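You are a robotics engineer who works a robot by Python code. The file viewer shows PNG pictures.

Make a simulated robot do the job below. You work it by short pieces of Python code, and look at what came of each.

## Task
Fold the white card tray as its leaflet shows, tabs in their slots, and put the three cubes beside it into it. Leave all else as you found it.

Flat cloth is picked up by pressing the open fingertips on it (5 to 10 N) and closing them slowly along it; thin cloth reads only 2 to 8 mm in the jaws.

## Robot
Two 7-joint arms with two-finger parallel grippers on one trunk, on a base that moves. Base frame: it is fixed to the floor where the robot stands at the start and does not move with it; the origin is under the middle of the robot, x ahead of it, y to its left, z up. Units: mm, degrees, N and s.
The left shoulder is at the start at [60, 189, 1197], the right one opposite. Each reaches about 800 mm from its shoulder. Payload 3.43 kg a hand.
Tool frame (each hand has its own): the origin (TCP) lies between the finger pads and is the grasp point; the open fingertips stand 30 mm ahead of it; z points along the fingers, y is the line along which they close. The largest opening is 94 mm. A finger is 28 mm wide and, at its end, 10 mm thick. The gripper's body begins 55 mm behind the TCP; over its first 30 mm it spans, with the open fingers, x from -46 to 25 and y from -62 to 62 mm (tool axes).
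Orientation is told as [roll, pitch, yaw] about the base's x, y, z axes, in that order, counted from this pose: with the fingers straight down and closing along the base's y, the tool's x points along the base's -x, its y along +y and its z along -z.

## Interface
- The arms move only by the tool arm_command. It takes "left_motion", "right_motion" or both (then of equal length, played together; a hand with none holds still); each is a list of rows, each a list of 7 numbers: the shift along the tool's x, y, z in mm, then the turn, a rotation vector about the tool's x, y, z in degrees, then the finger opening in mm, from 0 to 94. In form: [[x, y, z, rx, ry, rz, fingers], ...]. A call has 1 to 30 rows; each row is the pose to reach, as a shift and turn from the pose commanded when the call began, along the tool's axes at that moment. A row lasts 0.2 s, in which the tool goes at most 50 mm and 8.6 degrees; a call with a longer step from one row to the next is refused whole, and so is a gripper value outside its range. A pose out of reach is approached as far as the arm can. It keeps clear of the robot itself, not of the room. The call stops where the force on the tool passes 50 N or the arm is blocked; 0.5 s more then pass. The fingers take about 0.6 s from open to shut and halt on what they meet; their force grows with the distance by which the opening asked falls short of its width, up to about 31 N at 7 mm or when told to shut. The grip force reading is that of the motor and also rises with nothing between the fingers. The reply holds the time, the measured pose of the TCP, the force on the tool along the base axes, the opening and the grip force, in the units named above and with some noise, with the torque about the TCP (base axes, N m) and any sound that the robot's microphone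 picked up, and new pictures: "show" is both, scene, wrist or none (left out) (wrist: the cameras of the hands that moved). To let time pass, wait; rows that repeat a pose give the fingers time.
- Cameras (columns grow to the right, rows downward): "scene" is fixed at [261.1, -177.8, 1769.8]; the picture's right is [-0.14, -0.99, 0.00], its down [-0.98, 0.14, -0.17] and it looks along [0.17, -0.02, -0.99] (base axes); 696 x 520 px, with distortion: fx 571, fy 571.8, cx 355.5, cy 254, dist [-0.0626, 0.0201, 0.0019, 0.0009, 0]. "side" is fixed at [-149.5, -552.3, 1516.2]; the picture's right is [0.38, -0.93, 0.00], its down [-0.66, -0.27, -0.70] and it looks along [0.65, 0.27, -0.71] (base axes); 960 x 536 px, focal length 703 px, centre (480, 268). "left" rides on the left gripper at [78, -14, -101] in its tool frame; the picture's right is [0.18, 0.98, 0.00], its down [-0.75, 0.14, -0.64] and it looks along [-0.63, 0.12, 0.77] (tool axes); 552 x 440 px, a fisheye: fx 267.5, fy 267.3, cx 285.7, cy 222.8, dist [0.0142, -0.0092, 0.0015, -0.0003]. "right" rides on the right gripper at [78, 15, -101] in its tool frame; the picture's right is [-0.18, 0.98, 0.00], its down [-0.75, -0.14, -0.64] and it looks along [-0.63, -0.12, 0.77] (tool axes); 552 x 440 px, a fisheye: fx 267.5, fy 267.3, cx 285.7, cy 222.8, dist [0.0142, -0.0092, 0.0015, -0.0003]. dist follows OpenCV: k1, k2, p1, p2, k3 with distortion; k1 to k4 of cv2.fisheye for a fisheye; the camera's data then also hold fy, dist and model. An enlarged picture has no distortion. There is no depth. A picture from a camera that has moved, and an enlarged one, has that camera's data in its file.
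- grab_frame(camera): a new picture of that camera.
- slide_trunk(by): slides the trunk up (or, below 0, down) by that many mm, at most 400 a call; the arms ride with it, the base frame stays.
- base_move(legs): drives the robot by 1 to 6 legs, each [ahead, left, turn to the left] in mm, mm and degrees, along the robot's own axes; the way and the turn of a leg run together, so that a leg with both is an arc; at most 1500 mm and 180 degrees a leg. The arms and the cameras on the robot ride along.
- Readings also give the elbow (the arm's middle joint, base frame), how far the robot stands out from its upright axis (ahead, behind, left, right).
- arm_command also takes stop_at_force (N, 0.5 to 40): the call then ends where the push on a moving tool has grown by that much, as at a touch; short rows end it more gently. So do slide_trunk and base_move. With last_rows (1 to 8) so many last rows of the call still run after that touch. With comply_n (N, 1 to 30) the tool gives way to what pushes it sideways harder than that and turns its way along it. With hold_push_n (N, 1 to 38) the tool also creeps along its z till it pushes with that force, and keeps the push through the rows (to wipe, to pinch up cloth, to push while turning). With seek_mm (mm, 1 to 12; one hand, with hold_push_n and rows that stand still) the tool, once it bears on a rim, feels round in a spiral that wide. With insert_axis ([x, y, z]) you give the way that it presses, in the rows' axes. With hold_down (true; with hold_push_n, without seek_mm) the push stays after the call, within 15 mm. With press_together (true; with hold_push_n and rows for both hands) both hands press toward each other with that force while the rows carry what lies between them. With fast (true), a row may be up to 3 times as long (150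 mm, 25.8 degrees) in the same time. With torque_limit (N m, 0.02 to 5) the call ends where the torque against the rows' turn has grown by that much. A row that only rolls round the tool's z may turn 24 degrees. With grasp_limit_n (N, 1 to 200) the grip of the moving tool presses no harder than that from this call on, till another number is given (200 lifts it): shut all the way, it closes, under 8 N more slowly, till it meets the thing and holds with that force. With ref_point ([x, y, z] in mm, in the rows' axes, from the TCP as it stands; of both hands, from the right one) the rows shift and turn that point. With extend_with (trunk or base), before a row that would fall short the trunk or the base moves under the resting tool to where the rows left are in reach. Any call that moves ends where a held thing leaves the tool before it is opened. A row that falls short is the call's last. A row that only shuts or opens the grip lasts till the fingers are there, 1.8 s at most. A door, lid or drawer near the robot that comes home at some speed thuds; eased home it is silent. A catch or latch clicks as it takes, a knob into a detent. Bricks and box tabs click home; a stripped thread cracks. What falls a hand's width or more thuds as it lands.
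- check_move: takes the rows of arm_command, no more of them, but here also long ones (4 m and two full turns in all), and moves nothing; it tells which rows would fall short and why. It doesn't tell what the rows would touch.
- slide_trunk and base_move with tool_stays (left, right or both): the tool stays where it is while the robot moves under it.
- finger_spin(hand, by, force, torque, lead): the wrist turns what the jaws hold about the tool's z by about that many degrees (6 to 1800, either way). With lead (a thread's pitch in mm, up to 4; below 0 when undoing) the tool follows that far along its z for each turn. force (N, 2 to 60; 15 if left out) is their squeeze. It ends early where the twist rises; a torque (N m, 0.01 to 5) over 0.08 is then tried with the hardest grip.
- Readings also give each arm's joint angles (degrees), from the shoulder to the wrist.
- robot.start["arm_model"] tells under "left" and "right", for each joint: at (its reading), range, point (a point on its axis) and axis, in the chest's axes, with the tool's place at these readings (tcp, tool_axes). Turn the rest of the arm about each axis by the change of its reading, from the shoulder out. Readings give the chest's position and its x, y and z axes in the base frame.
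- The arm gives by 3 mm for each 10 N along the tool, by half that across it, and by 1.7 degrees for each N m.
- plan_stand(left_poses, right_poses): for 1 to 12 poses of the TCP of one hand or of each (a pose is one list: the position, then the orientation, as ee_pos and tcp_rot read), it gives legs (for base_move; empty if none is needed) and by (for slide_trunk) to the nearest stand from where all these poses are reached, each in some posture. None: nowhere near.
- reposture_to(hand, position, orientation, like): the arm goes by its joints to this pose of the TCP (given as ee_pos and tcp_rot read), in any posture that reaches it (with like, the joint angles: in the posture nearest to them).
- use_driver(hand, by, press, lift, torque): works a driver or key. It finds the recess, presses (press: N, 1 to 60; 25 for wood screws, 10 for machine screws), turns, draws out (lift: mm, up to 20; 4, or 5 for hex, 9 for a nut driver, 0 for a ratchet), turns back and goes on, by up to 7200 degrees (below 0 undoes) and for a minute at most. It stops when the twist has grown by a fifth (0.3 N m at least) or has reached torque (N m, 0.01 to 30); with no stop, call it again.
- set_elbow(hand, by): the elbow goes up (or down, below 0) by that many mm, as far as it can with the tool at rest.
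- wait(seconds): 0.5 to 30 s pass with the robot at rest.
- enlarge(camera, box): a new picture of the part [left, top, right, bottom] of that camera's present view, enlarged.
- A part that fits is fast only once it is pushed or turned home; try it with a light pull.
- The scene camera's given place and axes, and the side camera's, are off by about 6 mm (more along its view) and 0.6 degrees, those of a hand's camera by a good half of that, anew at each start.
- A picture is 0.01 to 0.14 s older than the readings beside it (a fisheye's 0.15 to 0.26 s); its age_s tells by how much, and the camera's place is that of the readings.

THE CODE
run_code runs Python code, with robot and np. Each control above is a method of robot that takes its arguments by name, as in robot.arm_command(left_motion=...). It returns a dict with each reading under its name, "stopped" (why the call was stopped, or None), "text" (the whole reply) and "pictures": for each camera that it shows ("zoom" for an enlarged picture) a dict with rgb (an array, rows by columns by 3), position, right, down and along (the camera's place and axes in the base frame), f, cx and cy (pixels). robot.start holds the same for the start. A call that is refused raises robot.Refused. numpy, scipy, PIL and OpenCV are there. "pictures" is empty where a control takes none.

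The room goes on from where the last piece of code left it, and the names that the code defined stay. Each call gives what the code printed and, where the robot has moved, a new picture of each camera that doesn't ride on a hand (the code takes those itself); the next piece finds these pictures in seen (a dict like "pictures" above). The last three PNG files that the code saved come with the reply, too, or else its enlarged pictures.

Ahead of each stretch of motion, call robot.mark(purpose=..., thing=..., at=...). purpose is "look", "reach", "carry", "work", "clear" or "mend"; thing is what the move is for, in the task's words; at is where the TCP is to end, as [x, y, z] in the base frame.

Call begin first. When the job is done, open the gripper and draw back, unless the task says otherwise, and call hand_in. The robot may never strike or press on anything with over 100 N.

Request:
begin()

```text
The code runs in /workdir/runs/start0.
time_s: 0.0
left_ee_pos: [346.0, -52.5, 1019.4]
left_tcp_rot: [0.1, -0.1, 0.0]
left_wrist_force: [0.3, 0.2, 0.0]
left_torque: [0.03, 0.0, -0.01]
left_grip_width: 94.0
left_grasp_force: 0.1
left_joint angles: [-40.0, 27.1, 13.2, 108.1, 0.1, 31.6, 40.0]
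left_elbow: [214.4, 55.7, 1438.3]
right_ee_pos: [173.8, -529.4, 1009.6]
right_tcp_rot: [0.1, 0.0, 0.0]
right_wrist_force: [0.6, -0.4, 0.2]
right_torque: [0.0, -0.01, 0.0]
right_grip_width: 93.9
right_grasp_force: 0.1
right_joint angles: [71.6, 18.4, 28.3, 102.8, 0.0, 30.4, -71.6]
right_elbow: [116.0, -370.1, 1428.8]
trunk travel left (down, up): [-769.0, 221.0]
robot x, y, heading: [6.2, 1.8, 0.2]
stands out: [401.0, 230.0, 279.0, 591.0]
chest position: [0.9, -3.0, 1196.8]
chest axes: [[1.0, 0.0, -0.0007], [0.0, 1.0, 0.0017], [0.0007, -0.0017, 1.0]]
at 0 s; pictures: scene, side
```

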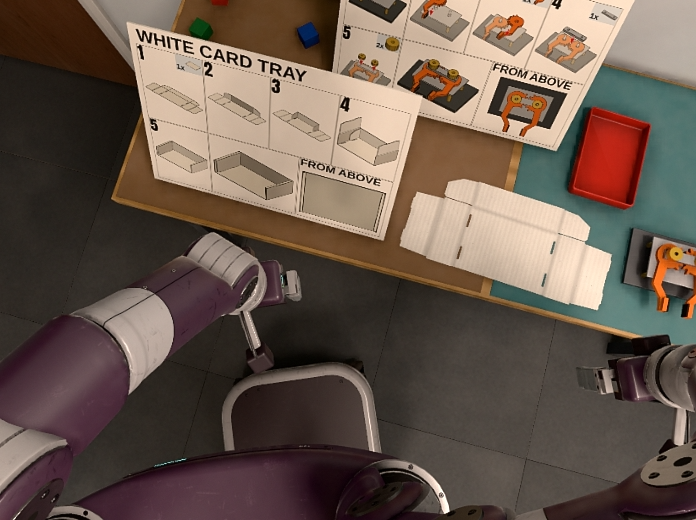

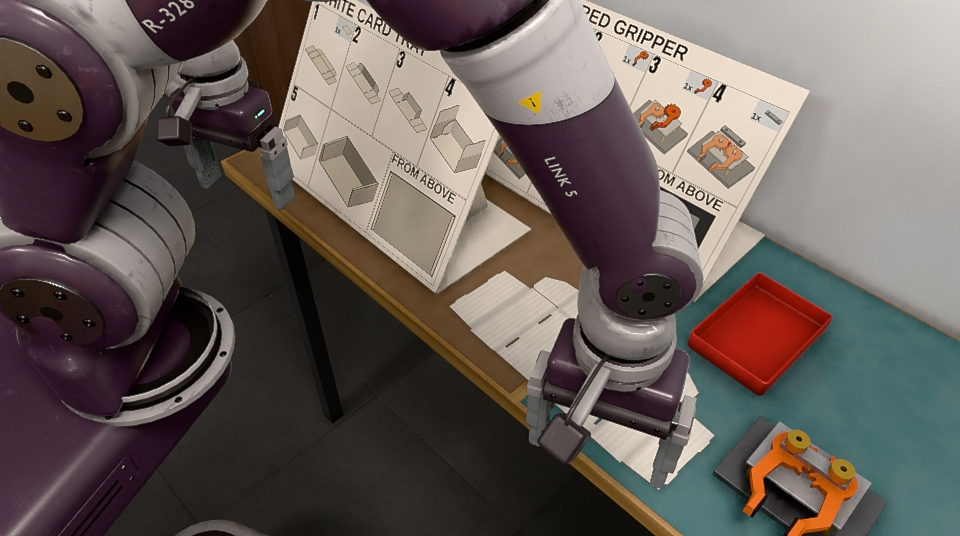

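```python
from PIL import Image
import cv2, os
print(os.getcwd())
print(robot.start.keys())
for k,v in robot.start['pictures'].items():
    print(k,{a:(b if a!='rgb' else b.shape) for a,b in v.items()})
def save(p,name):
    Image.fromarray(p['rgb'] if isinstance(p,dict) else p).save(name)
r=robot.enlarge(camera='scene',box=[125,20,425,245]); save(r['pictures']['zoom'],'leaf.png')
print(r['text'])
print({a:(b if a!='rgb' else b.shape) for a,b in r['pictures']['zoom'].items()})
r=robot.enlarge(camera='scene',box=[390,160,625,325]); save(r['pictures']['zoom'],'blank.png'); Zb=r['pictures']['zoom']
r=robot.enlarge(camera='scene',box=[160,0,340,100]); save(r['pictures']['zoom'],'cubes.png')
```

```text
/workdir/runs/start0
dict_keys(['stopped', 'text', 'time_s', 'left_ee_pos', 'left_tcp_rot', 'left_wrist_force', 'left_torque', 'left_grip_width', 'left_grasp_force', 'left_joint angles', 'left_elbow', 'right_ee_pos', 'right_tcp_rot', 'right_wrist_force', 'right_torque', 'right_grip_width', 'right_grasp_force', 'right_joint angles', 'right_elbow', 'trunk travel left (down, up)', 'robot x, y, heading', 'stands out', 'chest position', 'chest axes', 'pictures', 'arm_model'])
scene {'position': array([ 261.1, -177.8, 1769.8]), 'right': array([-0.1428, -0.9897,  0.    ]), 'down': array([-0.9755,  0.1408, -0.169 ]), 'along': array([ 0.1673, -0.0241, -0.9856]), 'f': 571.0, 'cx': 355.5, 'cy': 254.0, 'fy': 571.8, 'dist': array([-0.0626,  0.0201,  0.0019,  0.0009,  0.    ]), 'model': 'radial', 'age_s': 0.061, 'rgb': (520, 696, 3)}
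right {'position': array([  96.4, -514.7, 1110.3]), 'right': array([1.826e-01, 9.832e-01, 7.000e-04]), 'down': array([ 0.7541, -0.1405,  0.6416]), 'along': array([ 0.6309, -0.1167, -0.7671]), 'f': 267.5, 'cx': 285.7, 'cy': 222.8, 'fy': 267.3, 'dist': array([ 0.0142, -0.0092,  0.0015, -0.0003]), 'model': 'fisheye', 'age_s': 0.206, 'rgb': (440, 552, 3)}
left {'position': array([ 268.6,  -67.8, 1120.5]), 'right': array([-0.184 ,  0.9829,  0.0019]), 'down': array([0.7544, 0.14  , 0.6414]), 'along': array([ 0.6302,  0.1194, -0.7672]), 'f': 267.5, 'cx': 285.7, 'cy': 222.8, 'fy': 267.3, 'dist': array([ 0.0142, -0.0092,  0.0015, -0.0003]), 'model': 'fisheye', 'age_s': 0.234, 'rgb': (440, 552, 3)}
side {'position': array([-149.5, -552.3, 1516.2]), 'right': array([ 0.3781, -0.9258,  0.    ]), 'down': array([-0.6592, -0.2692, -0.7022]), 'along': array([ 0.6501,  0.2655, -0.712 ]), 'f': 702.7, 'cx': 480.0, 'cy': 268.0, 'age_s': 0.051, 'rgb': (536, 960, 3)}
2.25 times; it has an f, cx and cy of its own
{'position': array([ 261.1, -177.8, 1769.8]), 'right': array([-0.1428, -0.9897,  0.    ]), 'down': array([-0.9755,  0.1408, -0.169 ]), 'along': array([ 0.1673, -0.0241, -0.9856]), 'f': 1282.8, 'cx': 533.8, 'cy': 537.3, 'age_s': 0.061, 'rgb': (517, 696, 3)}
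at 0 s; pictures: leaf.png, blank.png, cubes.png
```

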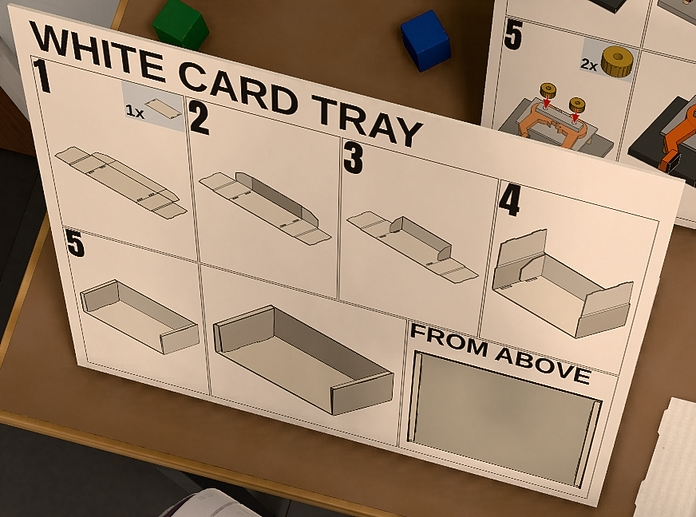

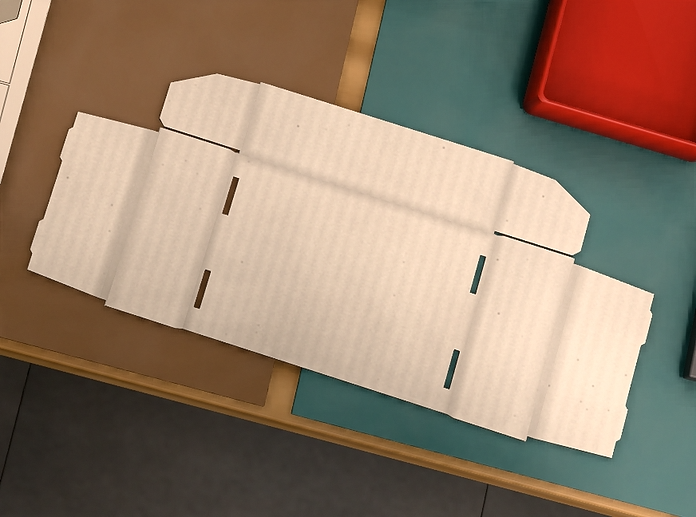

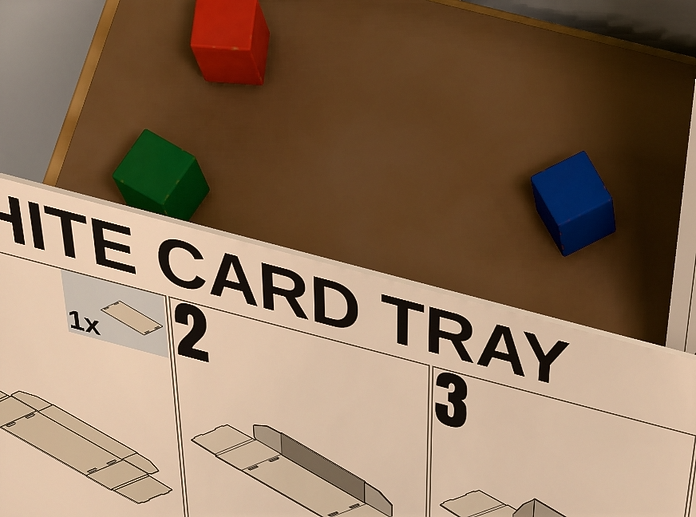

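```python
def zoom(cam,box,name=None):
    r=robot.enlarge(camera=cam,box=box); p=r['pictures']['zoom']
    if name: save(p,name)
    return p
a=zoom('scene',[135,55,275,155]); b=zoom('scene',[265,85,405,185]); c=zoom('scene',[150,125,300,225])
for i,p in enumerate([a,b,c]):
    save(cv2.resize(p['rgb'],None,fx=1.6,fy=1.6,interpolation=cv2.INTER_CUBIC),f'l{i}.png')
```

```text
at 0 s; pictures: l0.png, l1.png, l2.png
```

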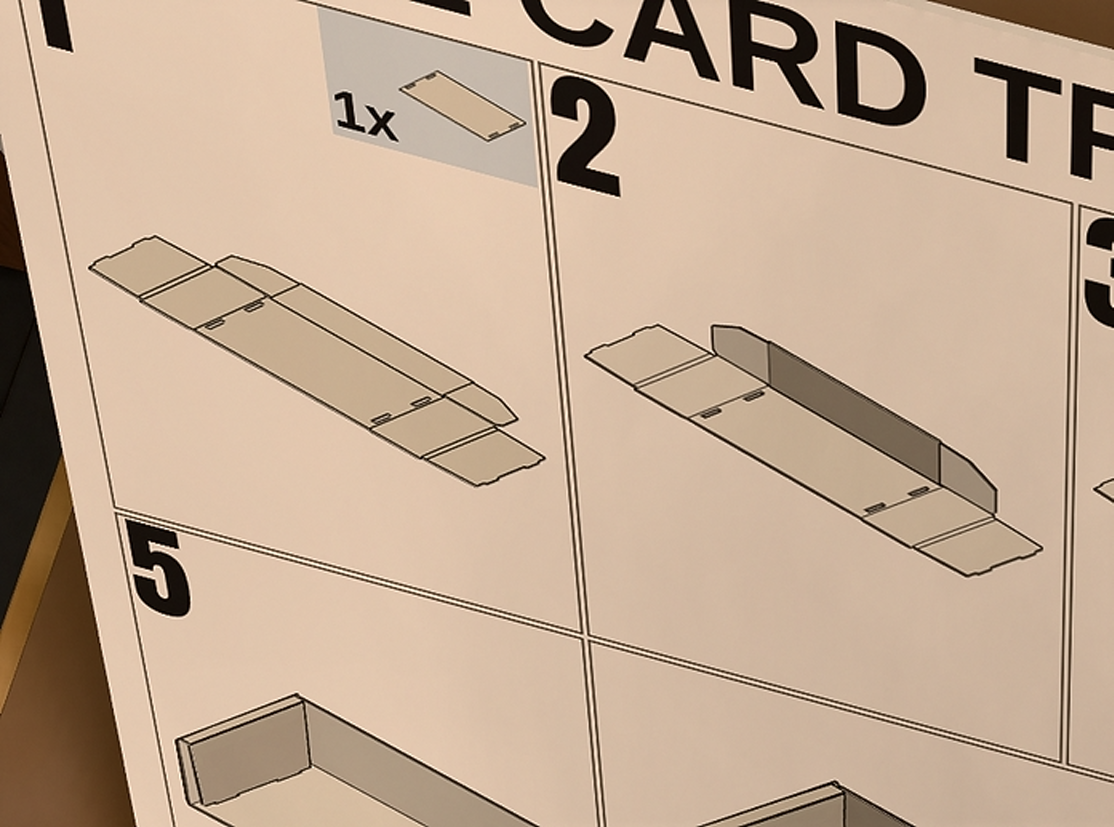

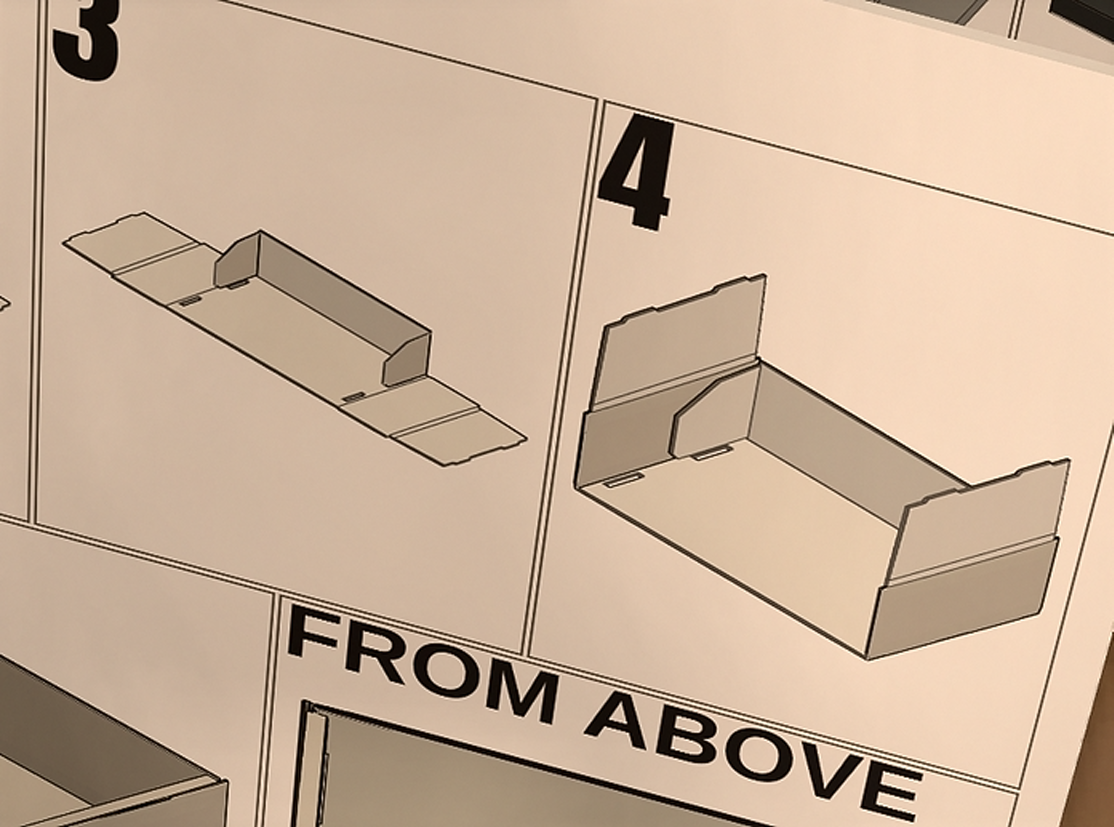

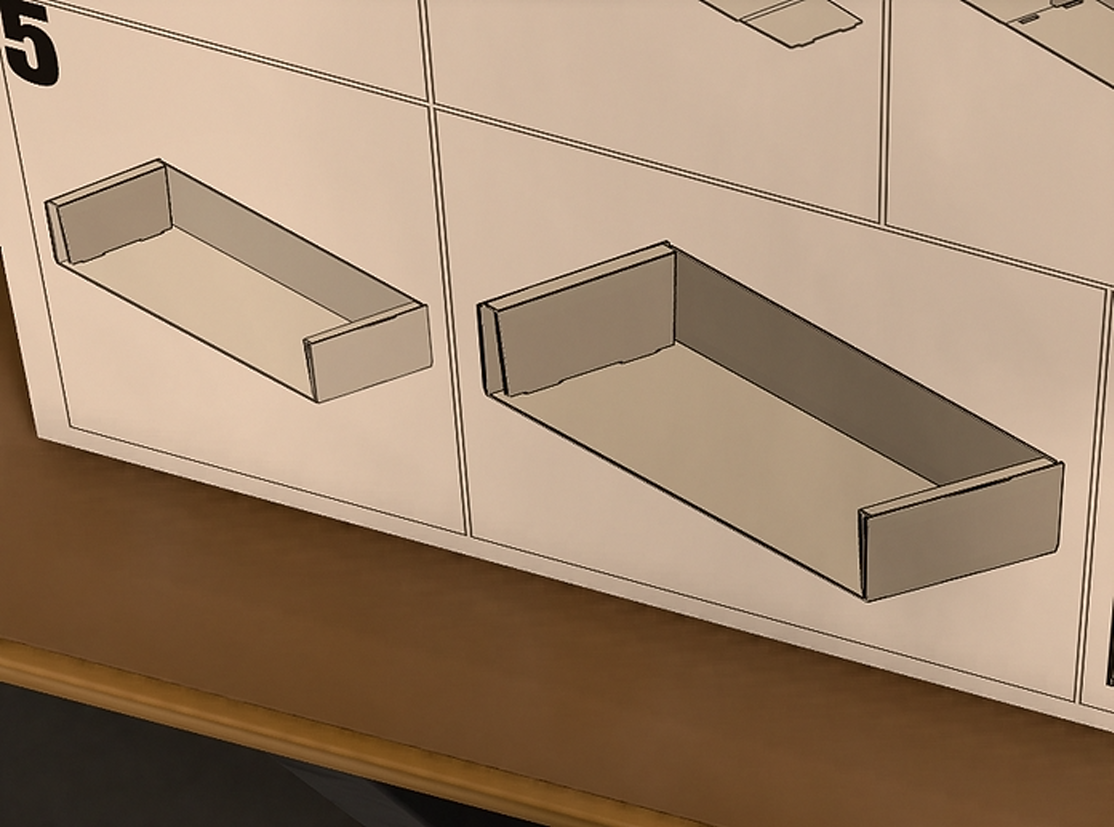

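```python
S=robot.start['pictures']
Zs=zoom('side',[430,250,740,500],'zs.png')
save(cv2.resize(S['right']['rgb'],None,fx=2,fy=2,interpolation=cv2.INTER_CUBIC),'r.png')
save(cv2.resize(S['left']['rgb'],None,fx=2,fy=2,interpolation=cv2.INTER_CUBIC),'lf.png')
print(robot.start['arm_model'])
```

```text
{'left': {'at': [-40.02, 27.1, 13.19, 108.09, 0.05, 31.6, 39.98], 'range': [[-129.0, 129.0], [-18.0, 155.0], [-26.0, 95.0], [2.0, 147.0], [-164.0, 164.0], [-115.0, 55.0], [-172.0, 172.0]], 'point': [[59.2, 190.7, -99.9], [59.2, 190.9, 0.1], [114.4, 144.6, 141.6], [213.2, 61.8, 240.5], [270.6, 13.5, 185.1], [344.6, -48.8, 28.6], [344.7, -49.0, -41.4]], 'axis': [[-0.0007, 0.0017, 1.0], [0.6431, 0.7658, -0.0009], [0.6431, 0.7658, -0.0009], [0.6431, 0.7658, -0.0009], [-0.4022, 0.3387, 0.8506], [0.6425, 0.7663, -0.0014], [-0.0007, 0.0024, 1.0]], 'slides': [False, False, False, False, False, False, False], 'tcp': [344.8, -49.3, -176.4], 'tool_axes': [[-1.0, 0.0, -0.0007], [0.0, 1.0, -0.0024], [0.0007, -0.0024, -1.0]]}, 'right': {'at': [71.58, 18.42, 28.32, 102.81, -0.03, 30.4, -71.55], 'range': [[-129.0, 129.0], [-18.0, 155.0], [-26.0, 95.0], [2.0, 147.0], [-164.0, 164.0], [-115.0, 55.0], [-172.0, 172.0]], 'point': [[59.2, -186.9, -99.2], [59.2, -186.8, 0.8], [74.9, -234.1, 151.5], [118.9, -366.2, 235.3], [142.2, -436.3, 178.4], [171.8, -525.0, 20.0], [171.9, -525.2, -50.0]], 'axis': [[0.0007, -0.0017, -1.0], [0.9487, 0.316, 0.0001], [0.9487, 0.316, 0.0001], [0.9487, 0.316, 0.0001], [0.1608, -0.4822, -0.8612], [0.9486, 0.3165, -0.0002], [0.0007, -0.0026, -1.0]], 'slides': [False, False, False, False, False, False, False], 'tcp': [172.0, -525.5, -185.0], 'tool_axes': [[-1.0, -0.0001, -0.0007], [-0.0001, 1.0, -0.0026], [0.0007, -0.0026, -1.0]]}}
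at 0 s; pictures: zs.png, r.png, lf.png
```

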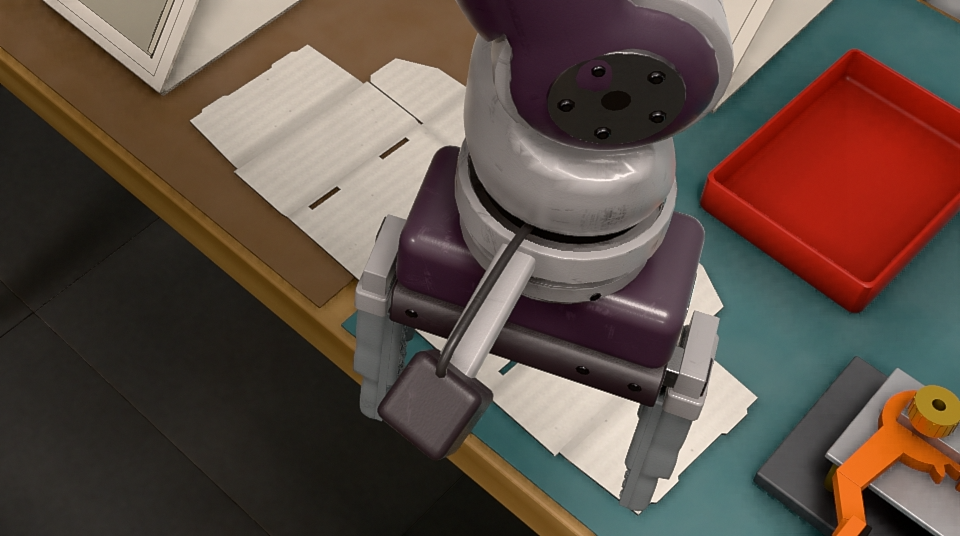

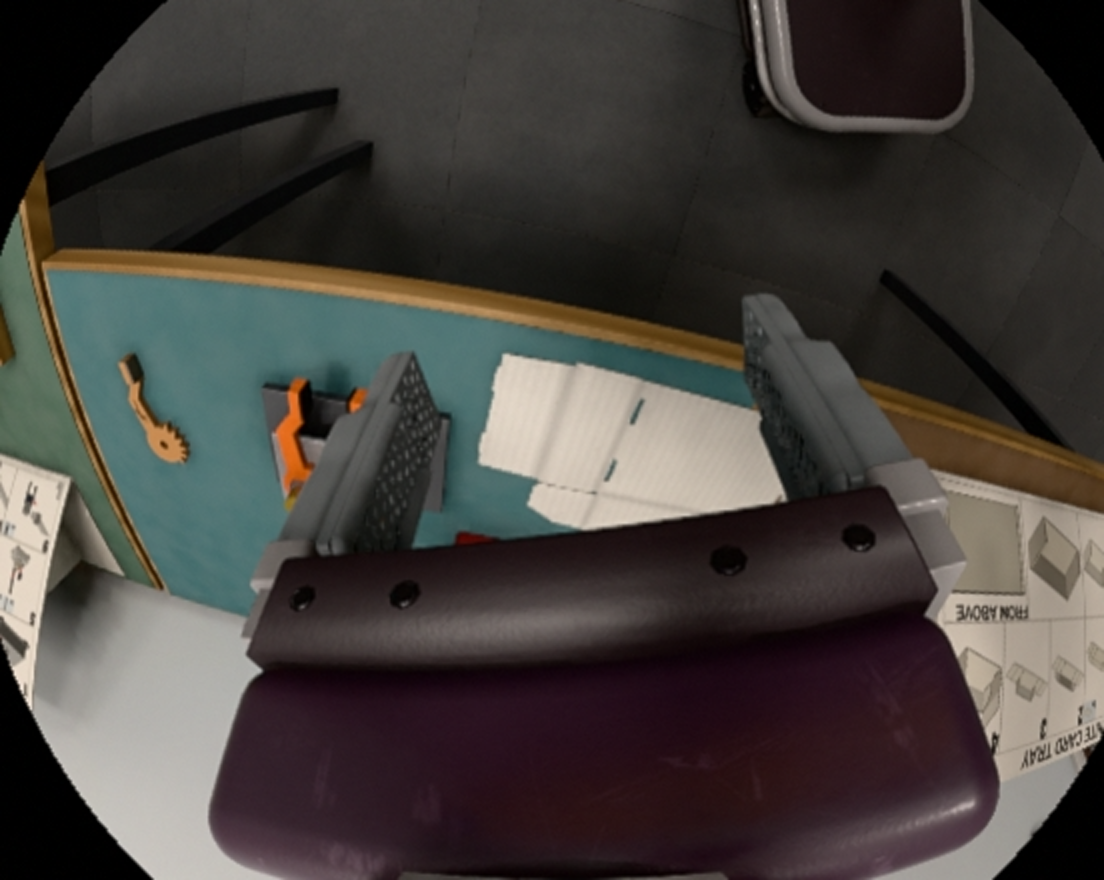

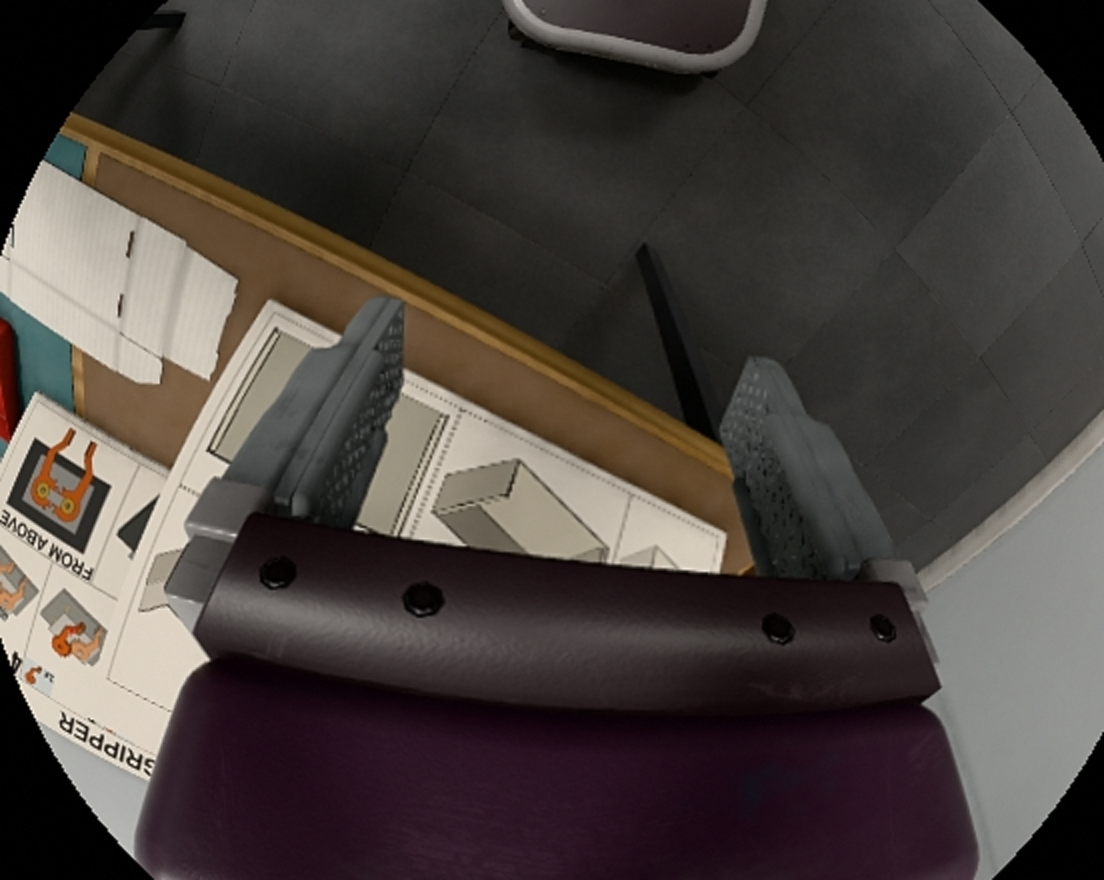

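```python
from scipy.spatial.transform import Rotation as Rot, Slerp
np.set_printoptions(precision=1,suppress=True,linewidth=160)
def Kof(p): return np.array([[p['f'],0,p['cx']],[0,p.get('fy',p['f']),p['cy']],[0,0,1.]])
def Rcam(p): return np.stack([p['right'],p['down'],p['along']],1)
def ray(p,uv):
    uv=np.array(uv,float).reshape(1,1,2); K=Kof(p); m=p.get('model')
    if m=='fisheye': n=cv2.fisheye.undistortPoints(uv,K,np.array(p['dist'],float))[0,0]
    elif m=='radial': n=cv2.undistortPoints(uv,K,np.array(p['dist'],float))[0,0]
    else: n=np.array([(uv[0,0,0]-K[0,2])/K[0,0],(uv[0,0,1]-K[1,2])/K[1,1]])
    d=Rcam(p)@np.array([n[0],n[1],1.]); return np.array(p['position'],float),d/np.linalg.norm(d)
def proj(p,X):
    X=np.array(X,float).reshape(-1,3); c=(X-p['position'])@Rcam(p); K=Kof(p); m=p.get('model')
    if m=='fisheye':
        r=np.hypot(c[:,0],c[:,1])+1e-9; th=np.arctan2(r,c[:,2]); k=p['dist']
        td=th*(1+k[0]*th**2+k[1]*th**4+k[2]*th**6+k[3]*th**8); n=c[:,:2]*(td/r)[:,None]
    else:
        n=c[:,:2]/c[:,2:]
        if m=='radial':
            k1,k2,p1,p2,k3=p['dist']; x,y=n.T; r2=x*x+y*y; f=1+k1*r2+k2*r2**2+k3*r2**3
            n=np.stack([x*f+2*p1*x*y+p2*(r2+2*x*x),y*f+p1*(r2+2*y*y)+2*p2*x*y],1)
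    return n*[K[0,0],K[1,1]]+[K[0,2],K[1,2]]
def tri(*obs):
    A=np.zeros((3,3)); b=np.zeros(3); rs=[ray(p,uv) for p,uv in obs]
    for o,d in rs:
        M=np.eye(3)-np.outer(d,d); A+=M; b+=M@o
    X=np.linalg.solve(A,b); return X,np.array([np.linalg.norm(np.cross(X-o,d)) for o,d in rs])
def onz(p,uv,z):
    o,d=ray(p,uv); return o+d*(z-o[2])/d[2]
h=lambda u,v:((u+.5)/2-.5,(v+.5)/2-.5)
print(tri((Zb,(202,289)),(Zs,(324.5,198)),(S['left'],h(130,244))))
print(tri((Zb,(230.5,195.5)),(Zs,(394.5,148.5)),(S['left'],h(120,305))))
print(tri((Zb,(28,269)),(Zs,(191,122)),(S['left'],h(237,279))))
print(tri((Zb,(78,112)),(Zs,(308,45)),(S['left'],h(210,380))))
print(tri((Zb,(612,458)),(Zs,(640,513)),(S['right'],h(503,354))))
print(tri((Zb,(654,294)),(Zs,(757,399)),(S['right'],h(479,463))))
print(tri((Zb,(451.5,369)),(S['right'],h(637,411))))
print(tri((Zb,(478,274.5)),(S['right'],h(610,470))))
```

```text
(array([ 397.7, -377.8,  802.2]), array([4.8, 4.1, 2.5]))
(array([ 451.3, -404.4,  801.8]), array([4.6, 4.2, 2.4]))
(array([ 424.6, -278.1,  800. ]), array([4.8, 4.3, 2.5]))
(array([ 516.5, -322.3,  800.1]), array([3.8, 4.2, 1.5]))
(array([ 269.1, -596.7,  793.3]), array([3.9, 1.3, 2.6]))
(array([ 361.1, -642. ,  793.1]), array([4.1, 2.3, 2.4]))
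(array([ 333.3, -513.1,  796.4]), array([4.1, 4.1]))
(array([ 387.2, -540.3,  796.1]), array([3.5, 3.5]))
at 0 s; pictures: none, as the robot has not moved
```

```python
def rectify(p,org,yaw,z,ur,vr,s=4,grid=10):
    # u to the right, v ahead
    c,sn=np.cos(np.radians(yaw)),np.sin(np.radians(yaw))
    V=np.array([c,sn,0]);U=np.array([sn,-c,0])
    us=np.arange(ur[0],ur[1],1/s); vs=np.arange(vr[1],vr[0],-1/s)
    uu,vv=np.meshgrid(us,vs)
    X=np.array([org[0],org[1],z])+uu[...,None]*U+vv[...,None]*V
    px=proj(p,X.reshape(-1,3)).reshape(uu.shape+(2,)).astype(np.float32)
    im=cv2.remap(p['rgb'],px[...,0],px[...,1],cv2.INTER_CUBIC).copy()
    if grid:
        for u in range(int(np.ceil(ur[0]/grid))*grid,int(ur[1]),grid):
            x=int(round((u-ur[0])*s)); cv2.line(im,(x,0),(x,8),(255,255,0),1)
            if u%(2*grid)==0: cv2.putText(im,str(u),(x-10,20),0,0.35,(255,255,0),1)
            for v in range(int(np.ceil(vr[0]/grid))*grid,int(vr[1]),grid):
                y=int(round((vr[1]-v)*s)); cv2.circle(im,(x,y),1,(255,0,0) if (u==0 or v==0) else (0,0,255),-1)
        for v in range(int(np.ceil(vr[0]/grid))*grid,int(vr[1]),grid):
            y=int(round((vr[1]-v)*s))
            if v%(2*grid)==0: cv2.putText(im,str(v),(2,y+4),0,0.35,(255,255,0),1)
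    return im
ZL=zoom('scene',[395,170,511,275],'ZL.png'); ZR=zoom('scene',[505,200,621,315],'ZR.png')
zt=798
pts=[onz(Zb,q,zt) for q in [(202,289),(230.5,195.5),(451.5,369),(478,274.5)]]
C0=np.mean(pts,0); d=(pts[2]+pts[3]-pts[0]-pts[1])/2; yaw0=np.degrees(np.arctan2(d[0],-d[1])); print(C0,yaw0,np.linalg.norm(d))
save(rectify(Zb,C0,yaw0,zt,(-200,200),(-100,130),s=4),'rect.png')
```

```text
[ 395.8 -461.3  798. ] -26.462764463247876 152.93841664653056
at 0 s; pictures: ZL.png, ZR.png, rect.png
```

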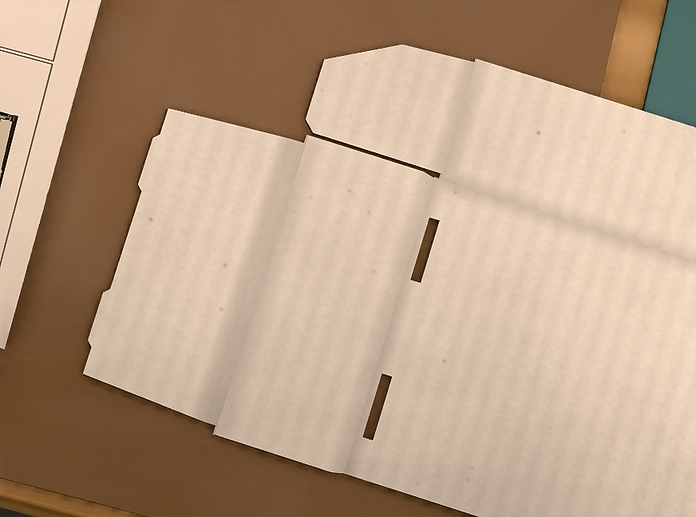

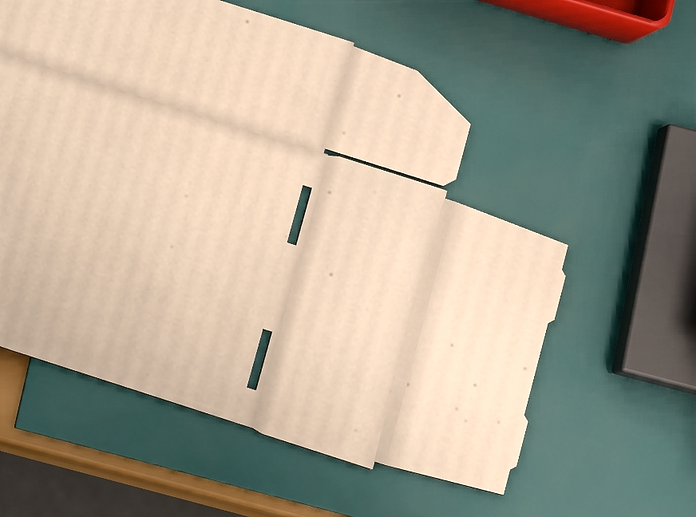

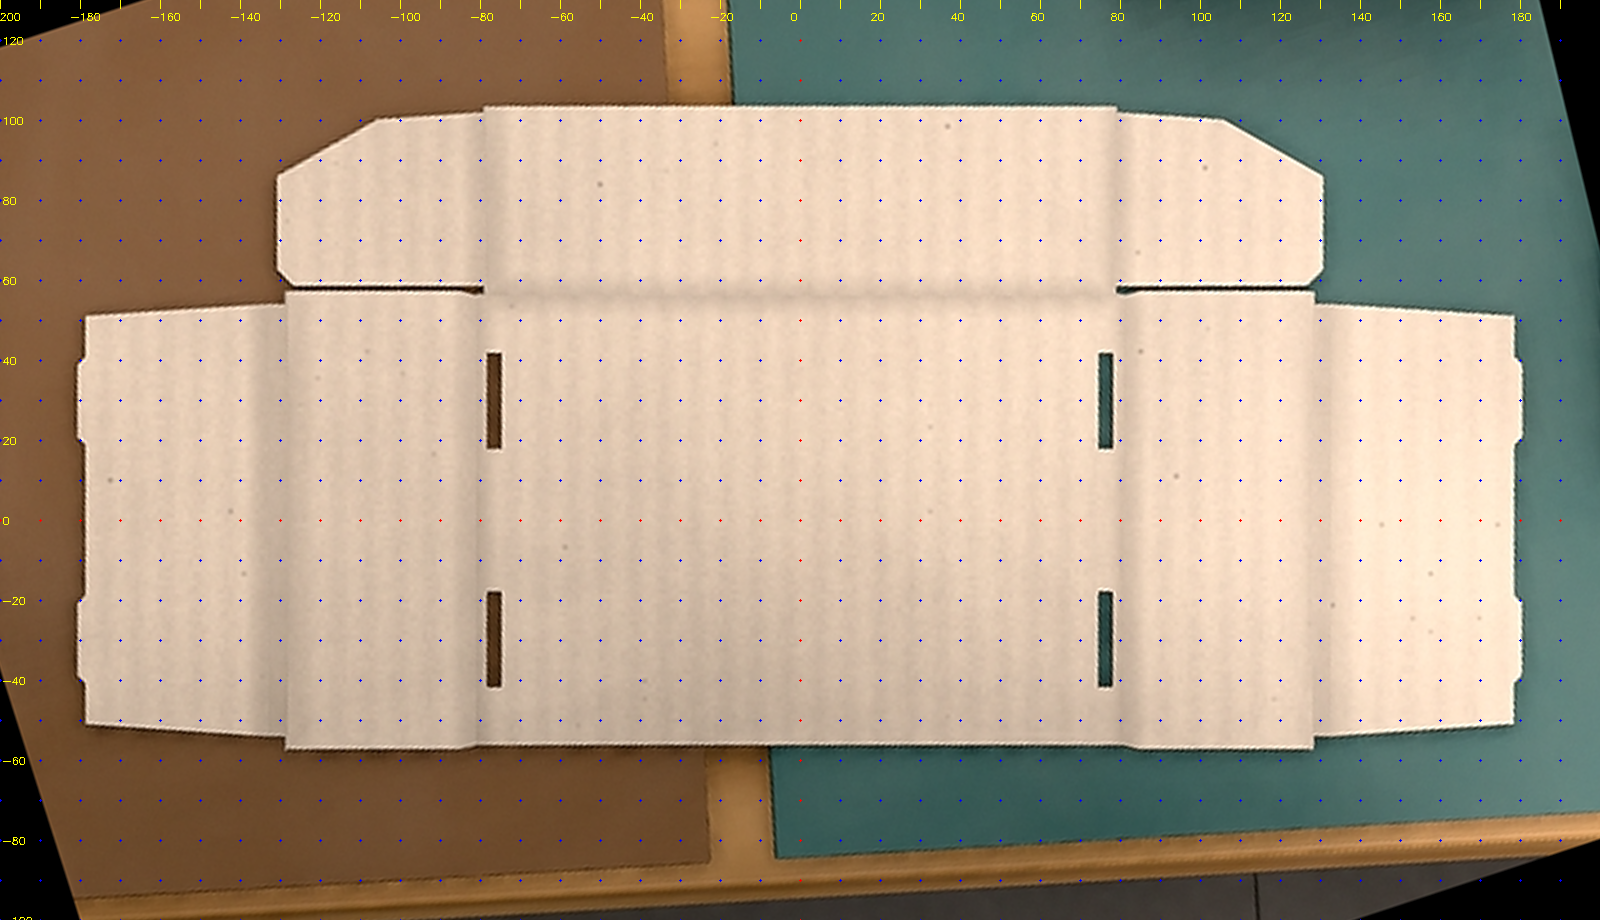

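```python
Zf1=zoom('side',[170,120,330,215],'f1.png')
Zf2=zoom('side',[590,395,750,495],'f2.png')
Zf3=zoom('side',[430,260,590,360],'f3.png')
```

```text
at 0 s; pictures: f1.png, f2.png, f3.png
```

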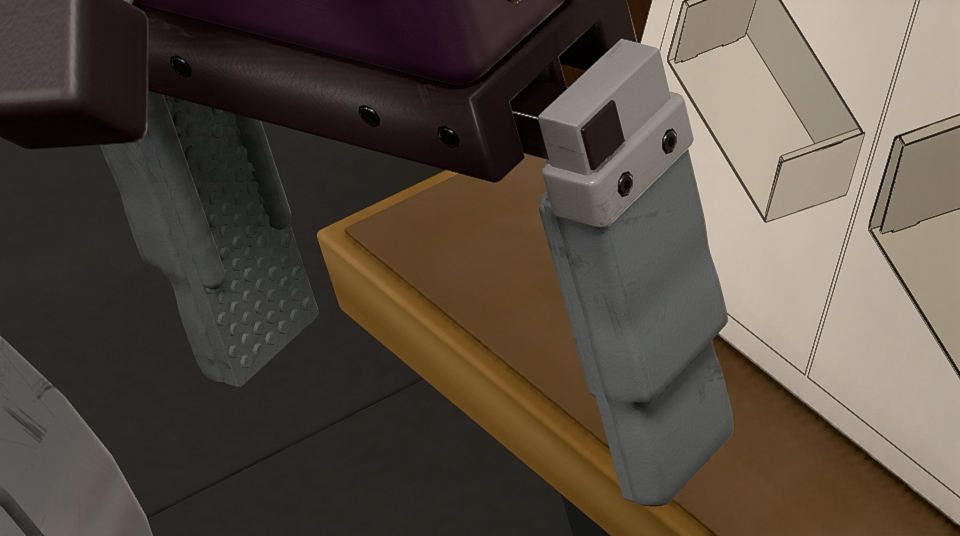

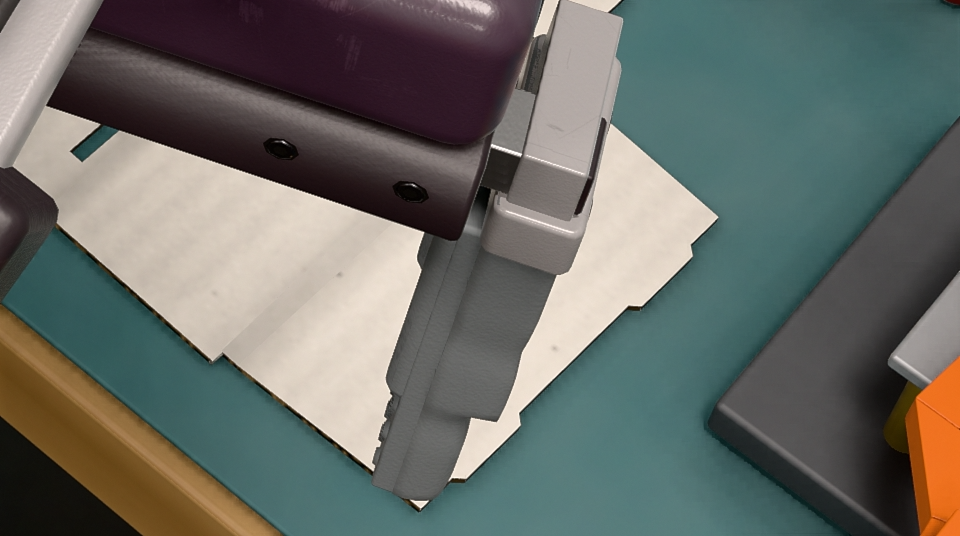

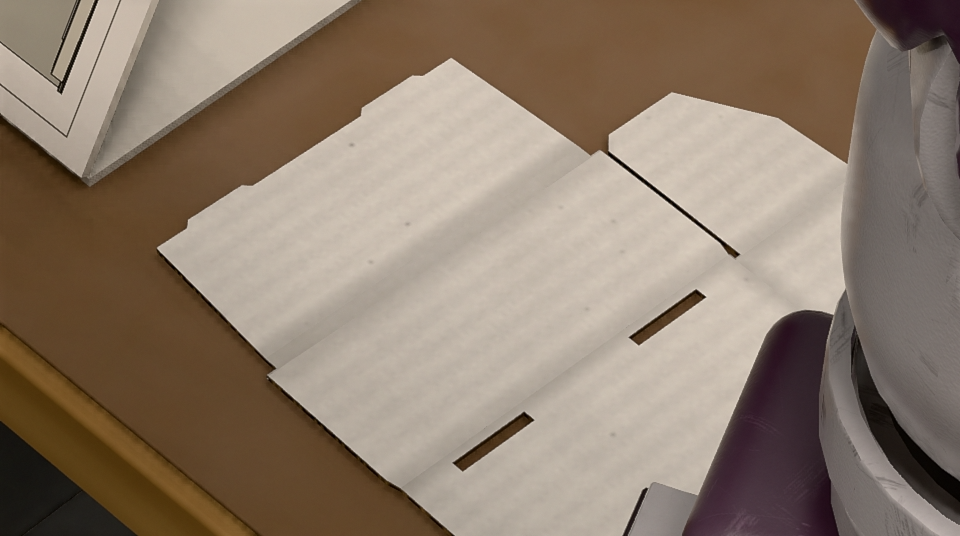

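```python
def frame(org,yaw):
    c,sn=np.cos(np.radians(yaw)),np.sin(np.radians(yaw))
    return np.array([[sn,c,0],[-c,sn,0],[0,0,1.]])  # columns U,V,W
F0=frame(C0,yaw0)
def toB(X): return (np.array(X)-C0)@F0
def toW(p): return C0+np.array(p,float)@F0.T
sc,sd=S['scene'],S['side']
for n,a,b in [('L1 bottom right',(384,239),(438,292)),('L2 top right',(640,-8),(807,91)),('L2 bottom right',(556,150),(697,302)),('red tray near right top',(634,205),(762,388)),('red near left',(570,187),(690,335)),('table corner',(111,198),(221,161)),('kit nearleft',(624,283),(714,468))]:
    X,e=tri((sc,a),(sd,b)); print(n,X,toB(X),e)
for n,a in [('L1 bl',(155,179)),('L1 br',(384,239)),('L2 br',(556,150)),('edge1',(111,199)),('edge2',(640,339)),('green',(201,29)),('blue',(308,35)),('red',(220,-5))]:
    X=onz(sc,a,798); print(n,X,toB(X))
save(rectify(sc,C0,yaw0,zt,(-750,400),(-500,450),s=1.2,grid=50),'top.png')
save(rectify(sd,C0,yaw0,zt,(-750,400),(-500,450),s=1.2,grid=50),'top2.png')
```

```text
L1 bottom right [ 442.5 -251.3  799.4] [-208.8  -51.8    1.4] [3.6 3.6]
L2 top right [ 689.2 -637.1 1066.5] [ 26.6 341.  268.5] [3.4 3.4]
L2 bottom right [ 562.8 -585.8  794.5] [ 37.  205.   -3.5] [1.5 1.5]
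red tray near right top [ 435.9 -686.3  817. ] [183.5 136.1  19. ] [7.3 7.3]
red near left [ 486.7 -587.9  811.2] [ 72.8 137.8  13.2] [2.9 2.9]
table corner [588.  222.  789.3] [-697.4 -132.5   -8.7] [5.1 5.1]
kit nearleft [ 308.  -646.7  809.8] [205.1   4.   11.8] [2.3 2.3]
L1 bl [611.6 133.2 798. ] [-628.4  -71.7    0. ]
L1 br [ 445.1 -254.3  798. ] [-207.3  -48.1    0. ]
L2 br [ 562.6 -585.8  798. ] [ 37.1 204.8   0. ]
edge1 [586.7 214.9 798. ] [-690.4 -130.4    0. ]
edge2 [ 211.6 -661.3  798. ] [261.1 -75.8  -0. ]
green [893.1  25.3 798. ] [-657.2  228.4    0. ]
blue [ 849.8 -172.8  798. ] [-460.6  277.9    0. ]
red [959.4 -16.9 798. ] [-649.   306.5    0. ]
at 0 s; pictures: top.png, top2.png
```

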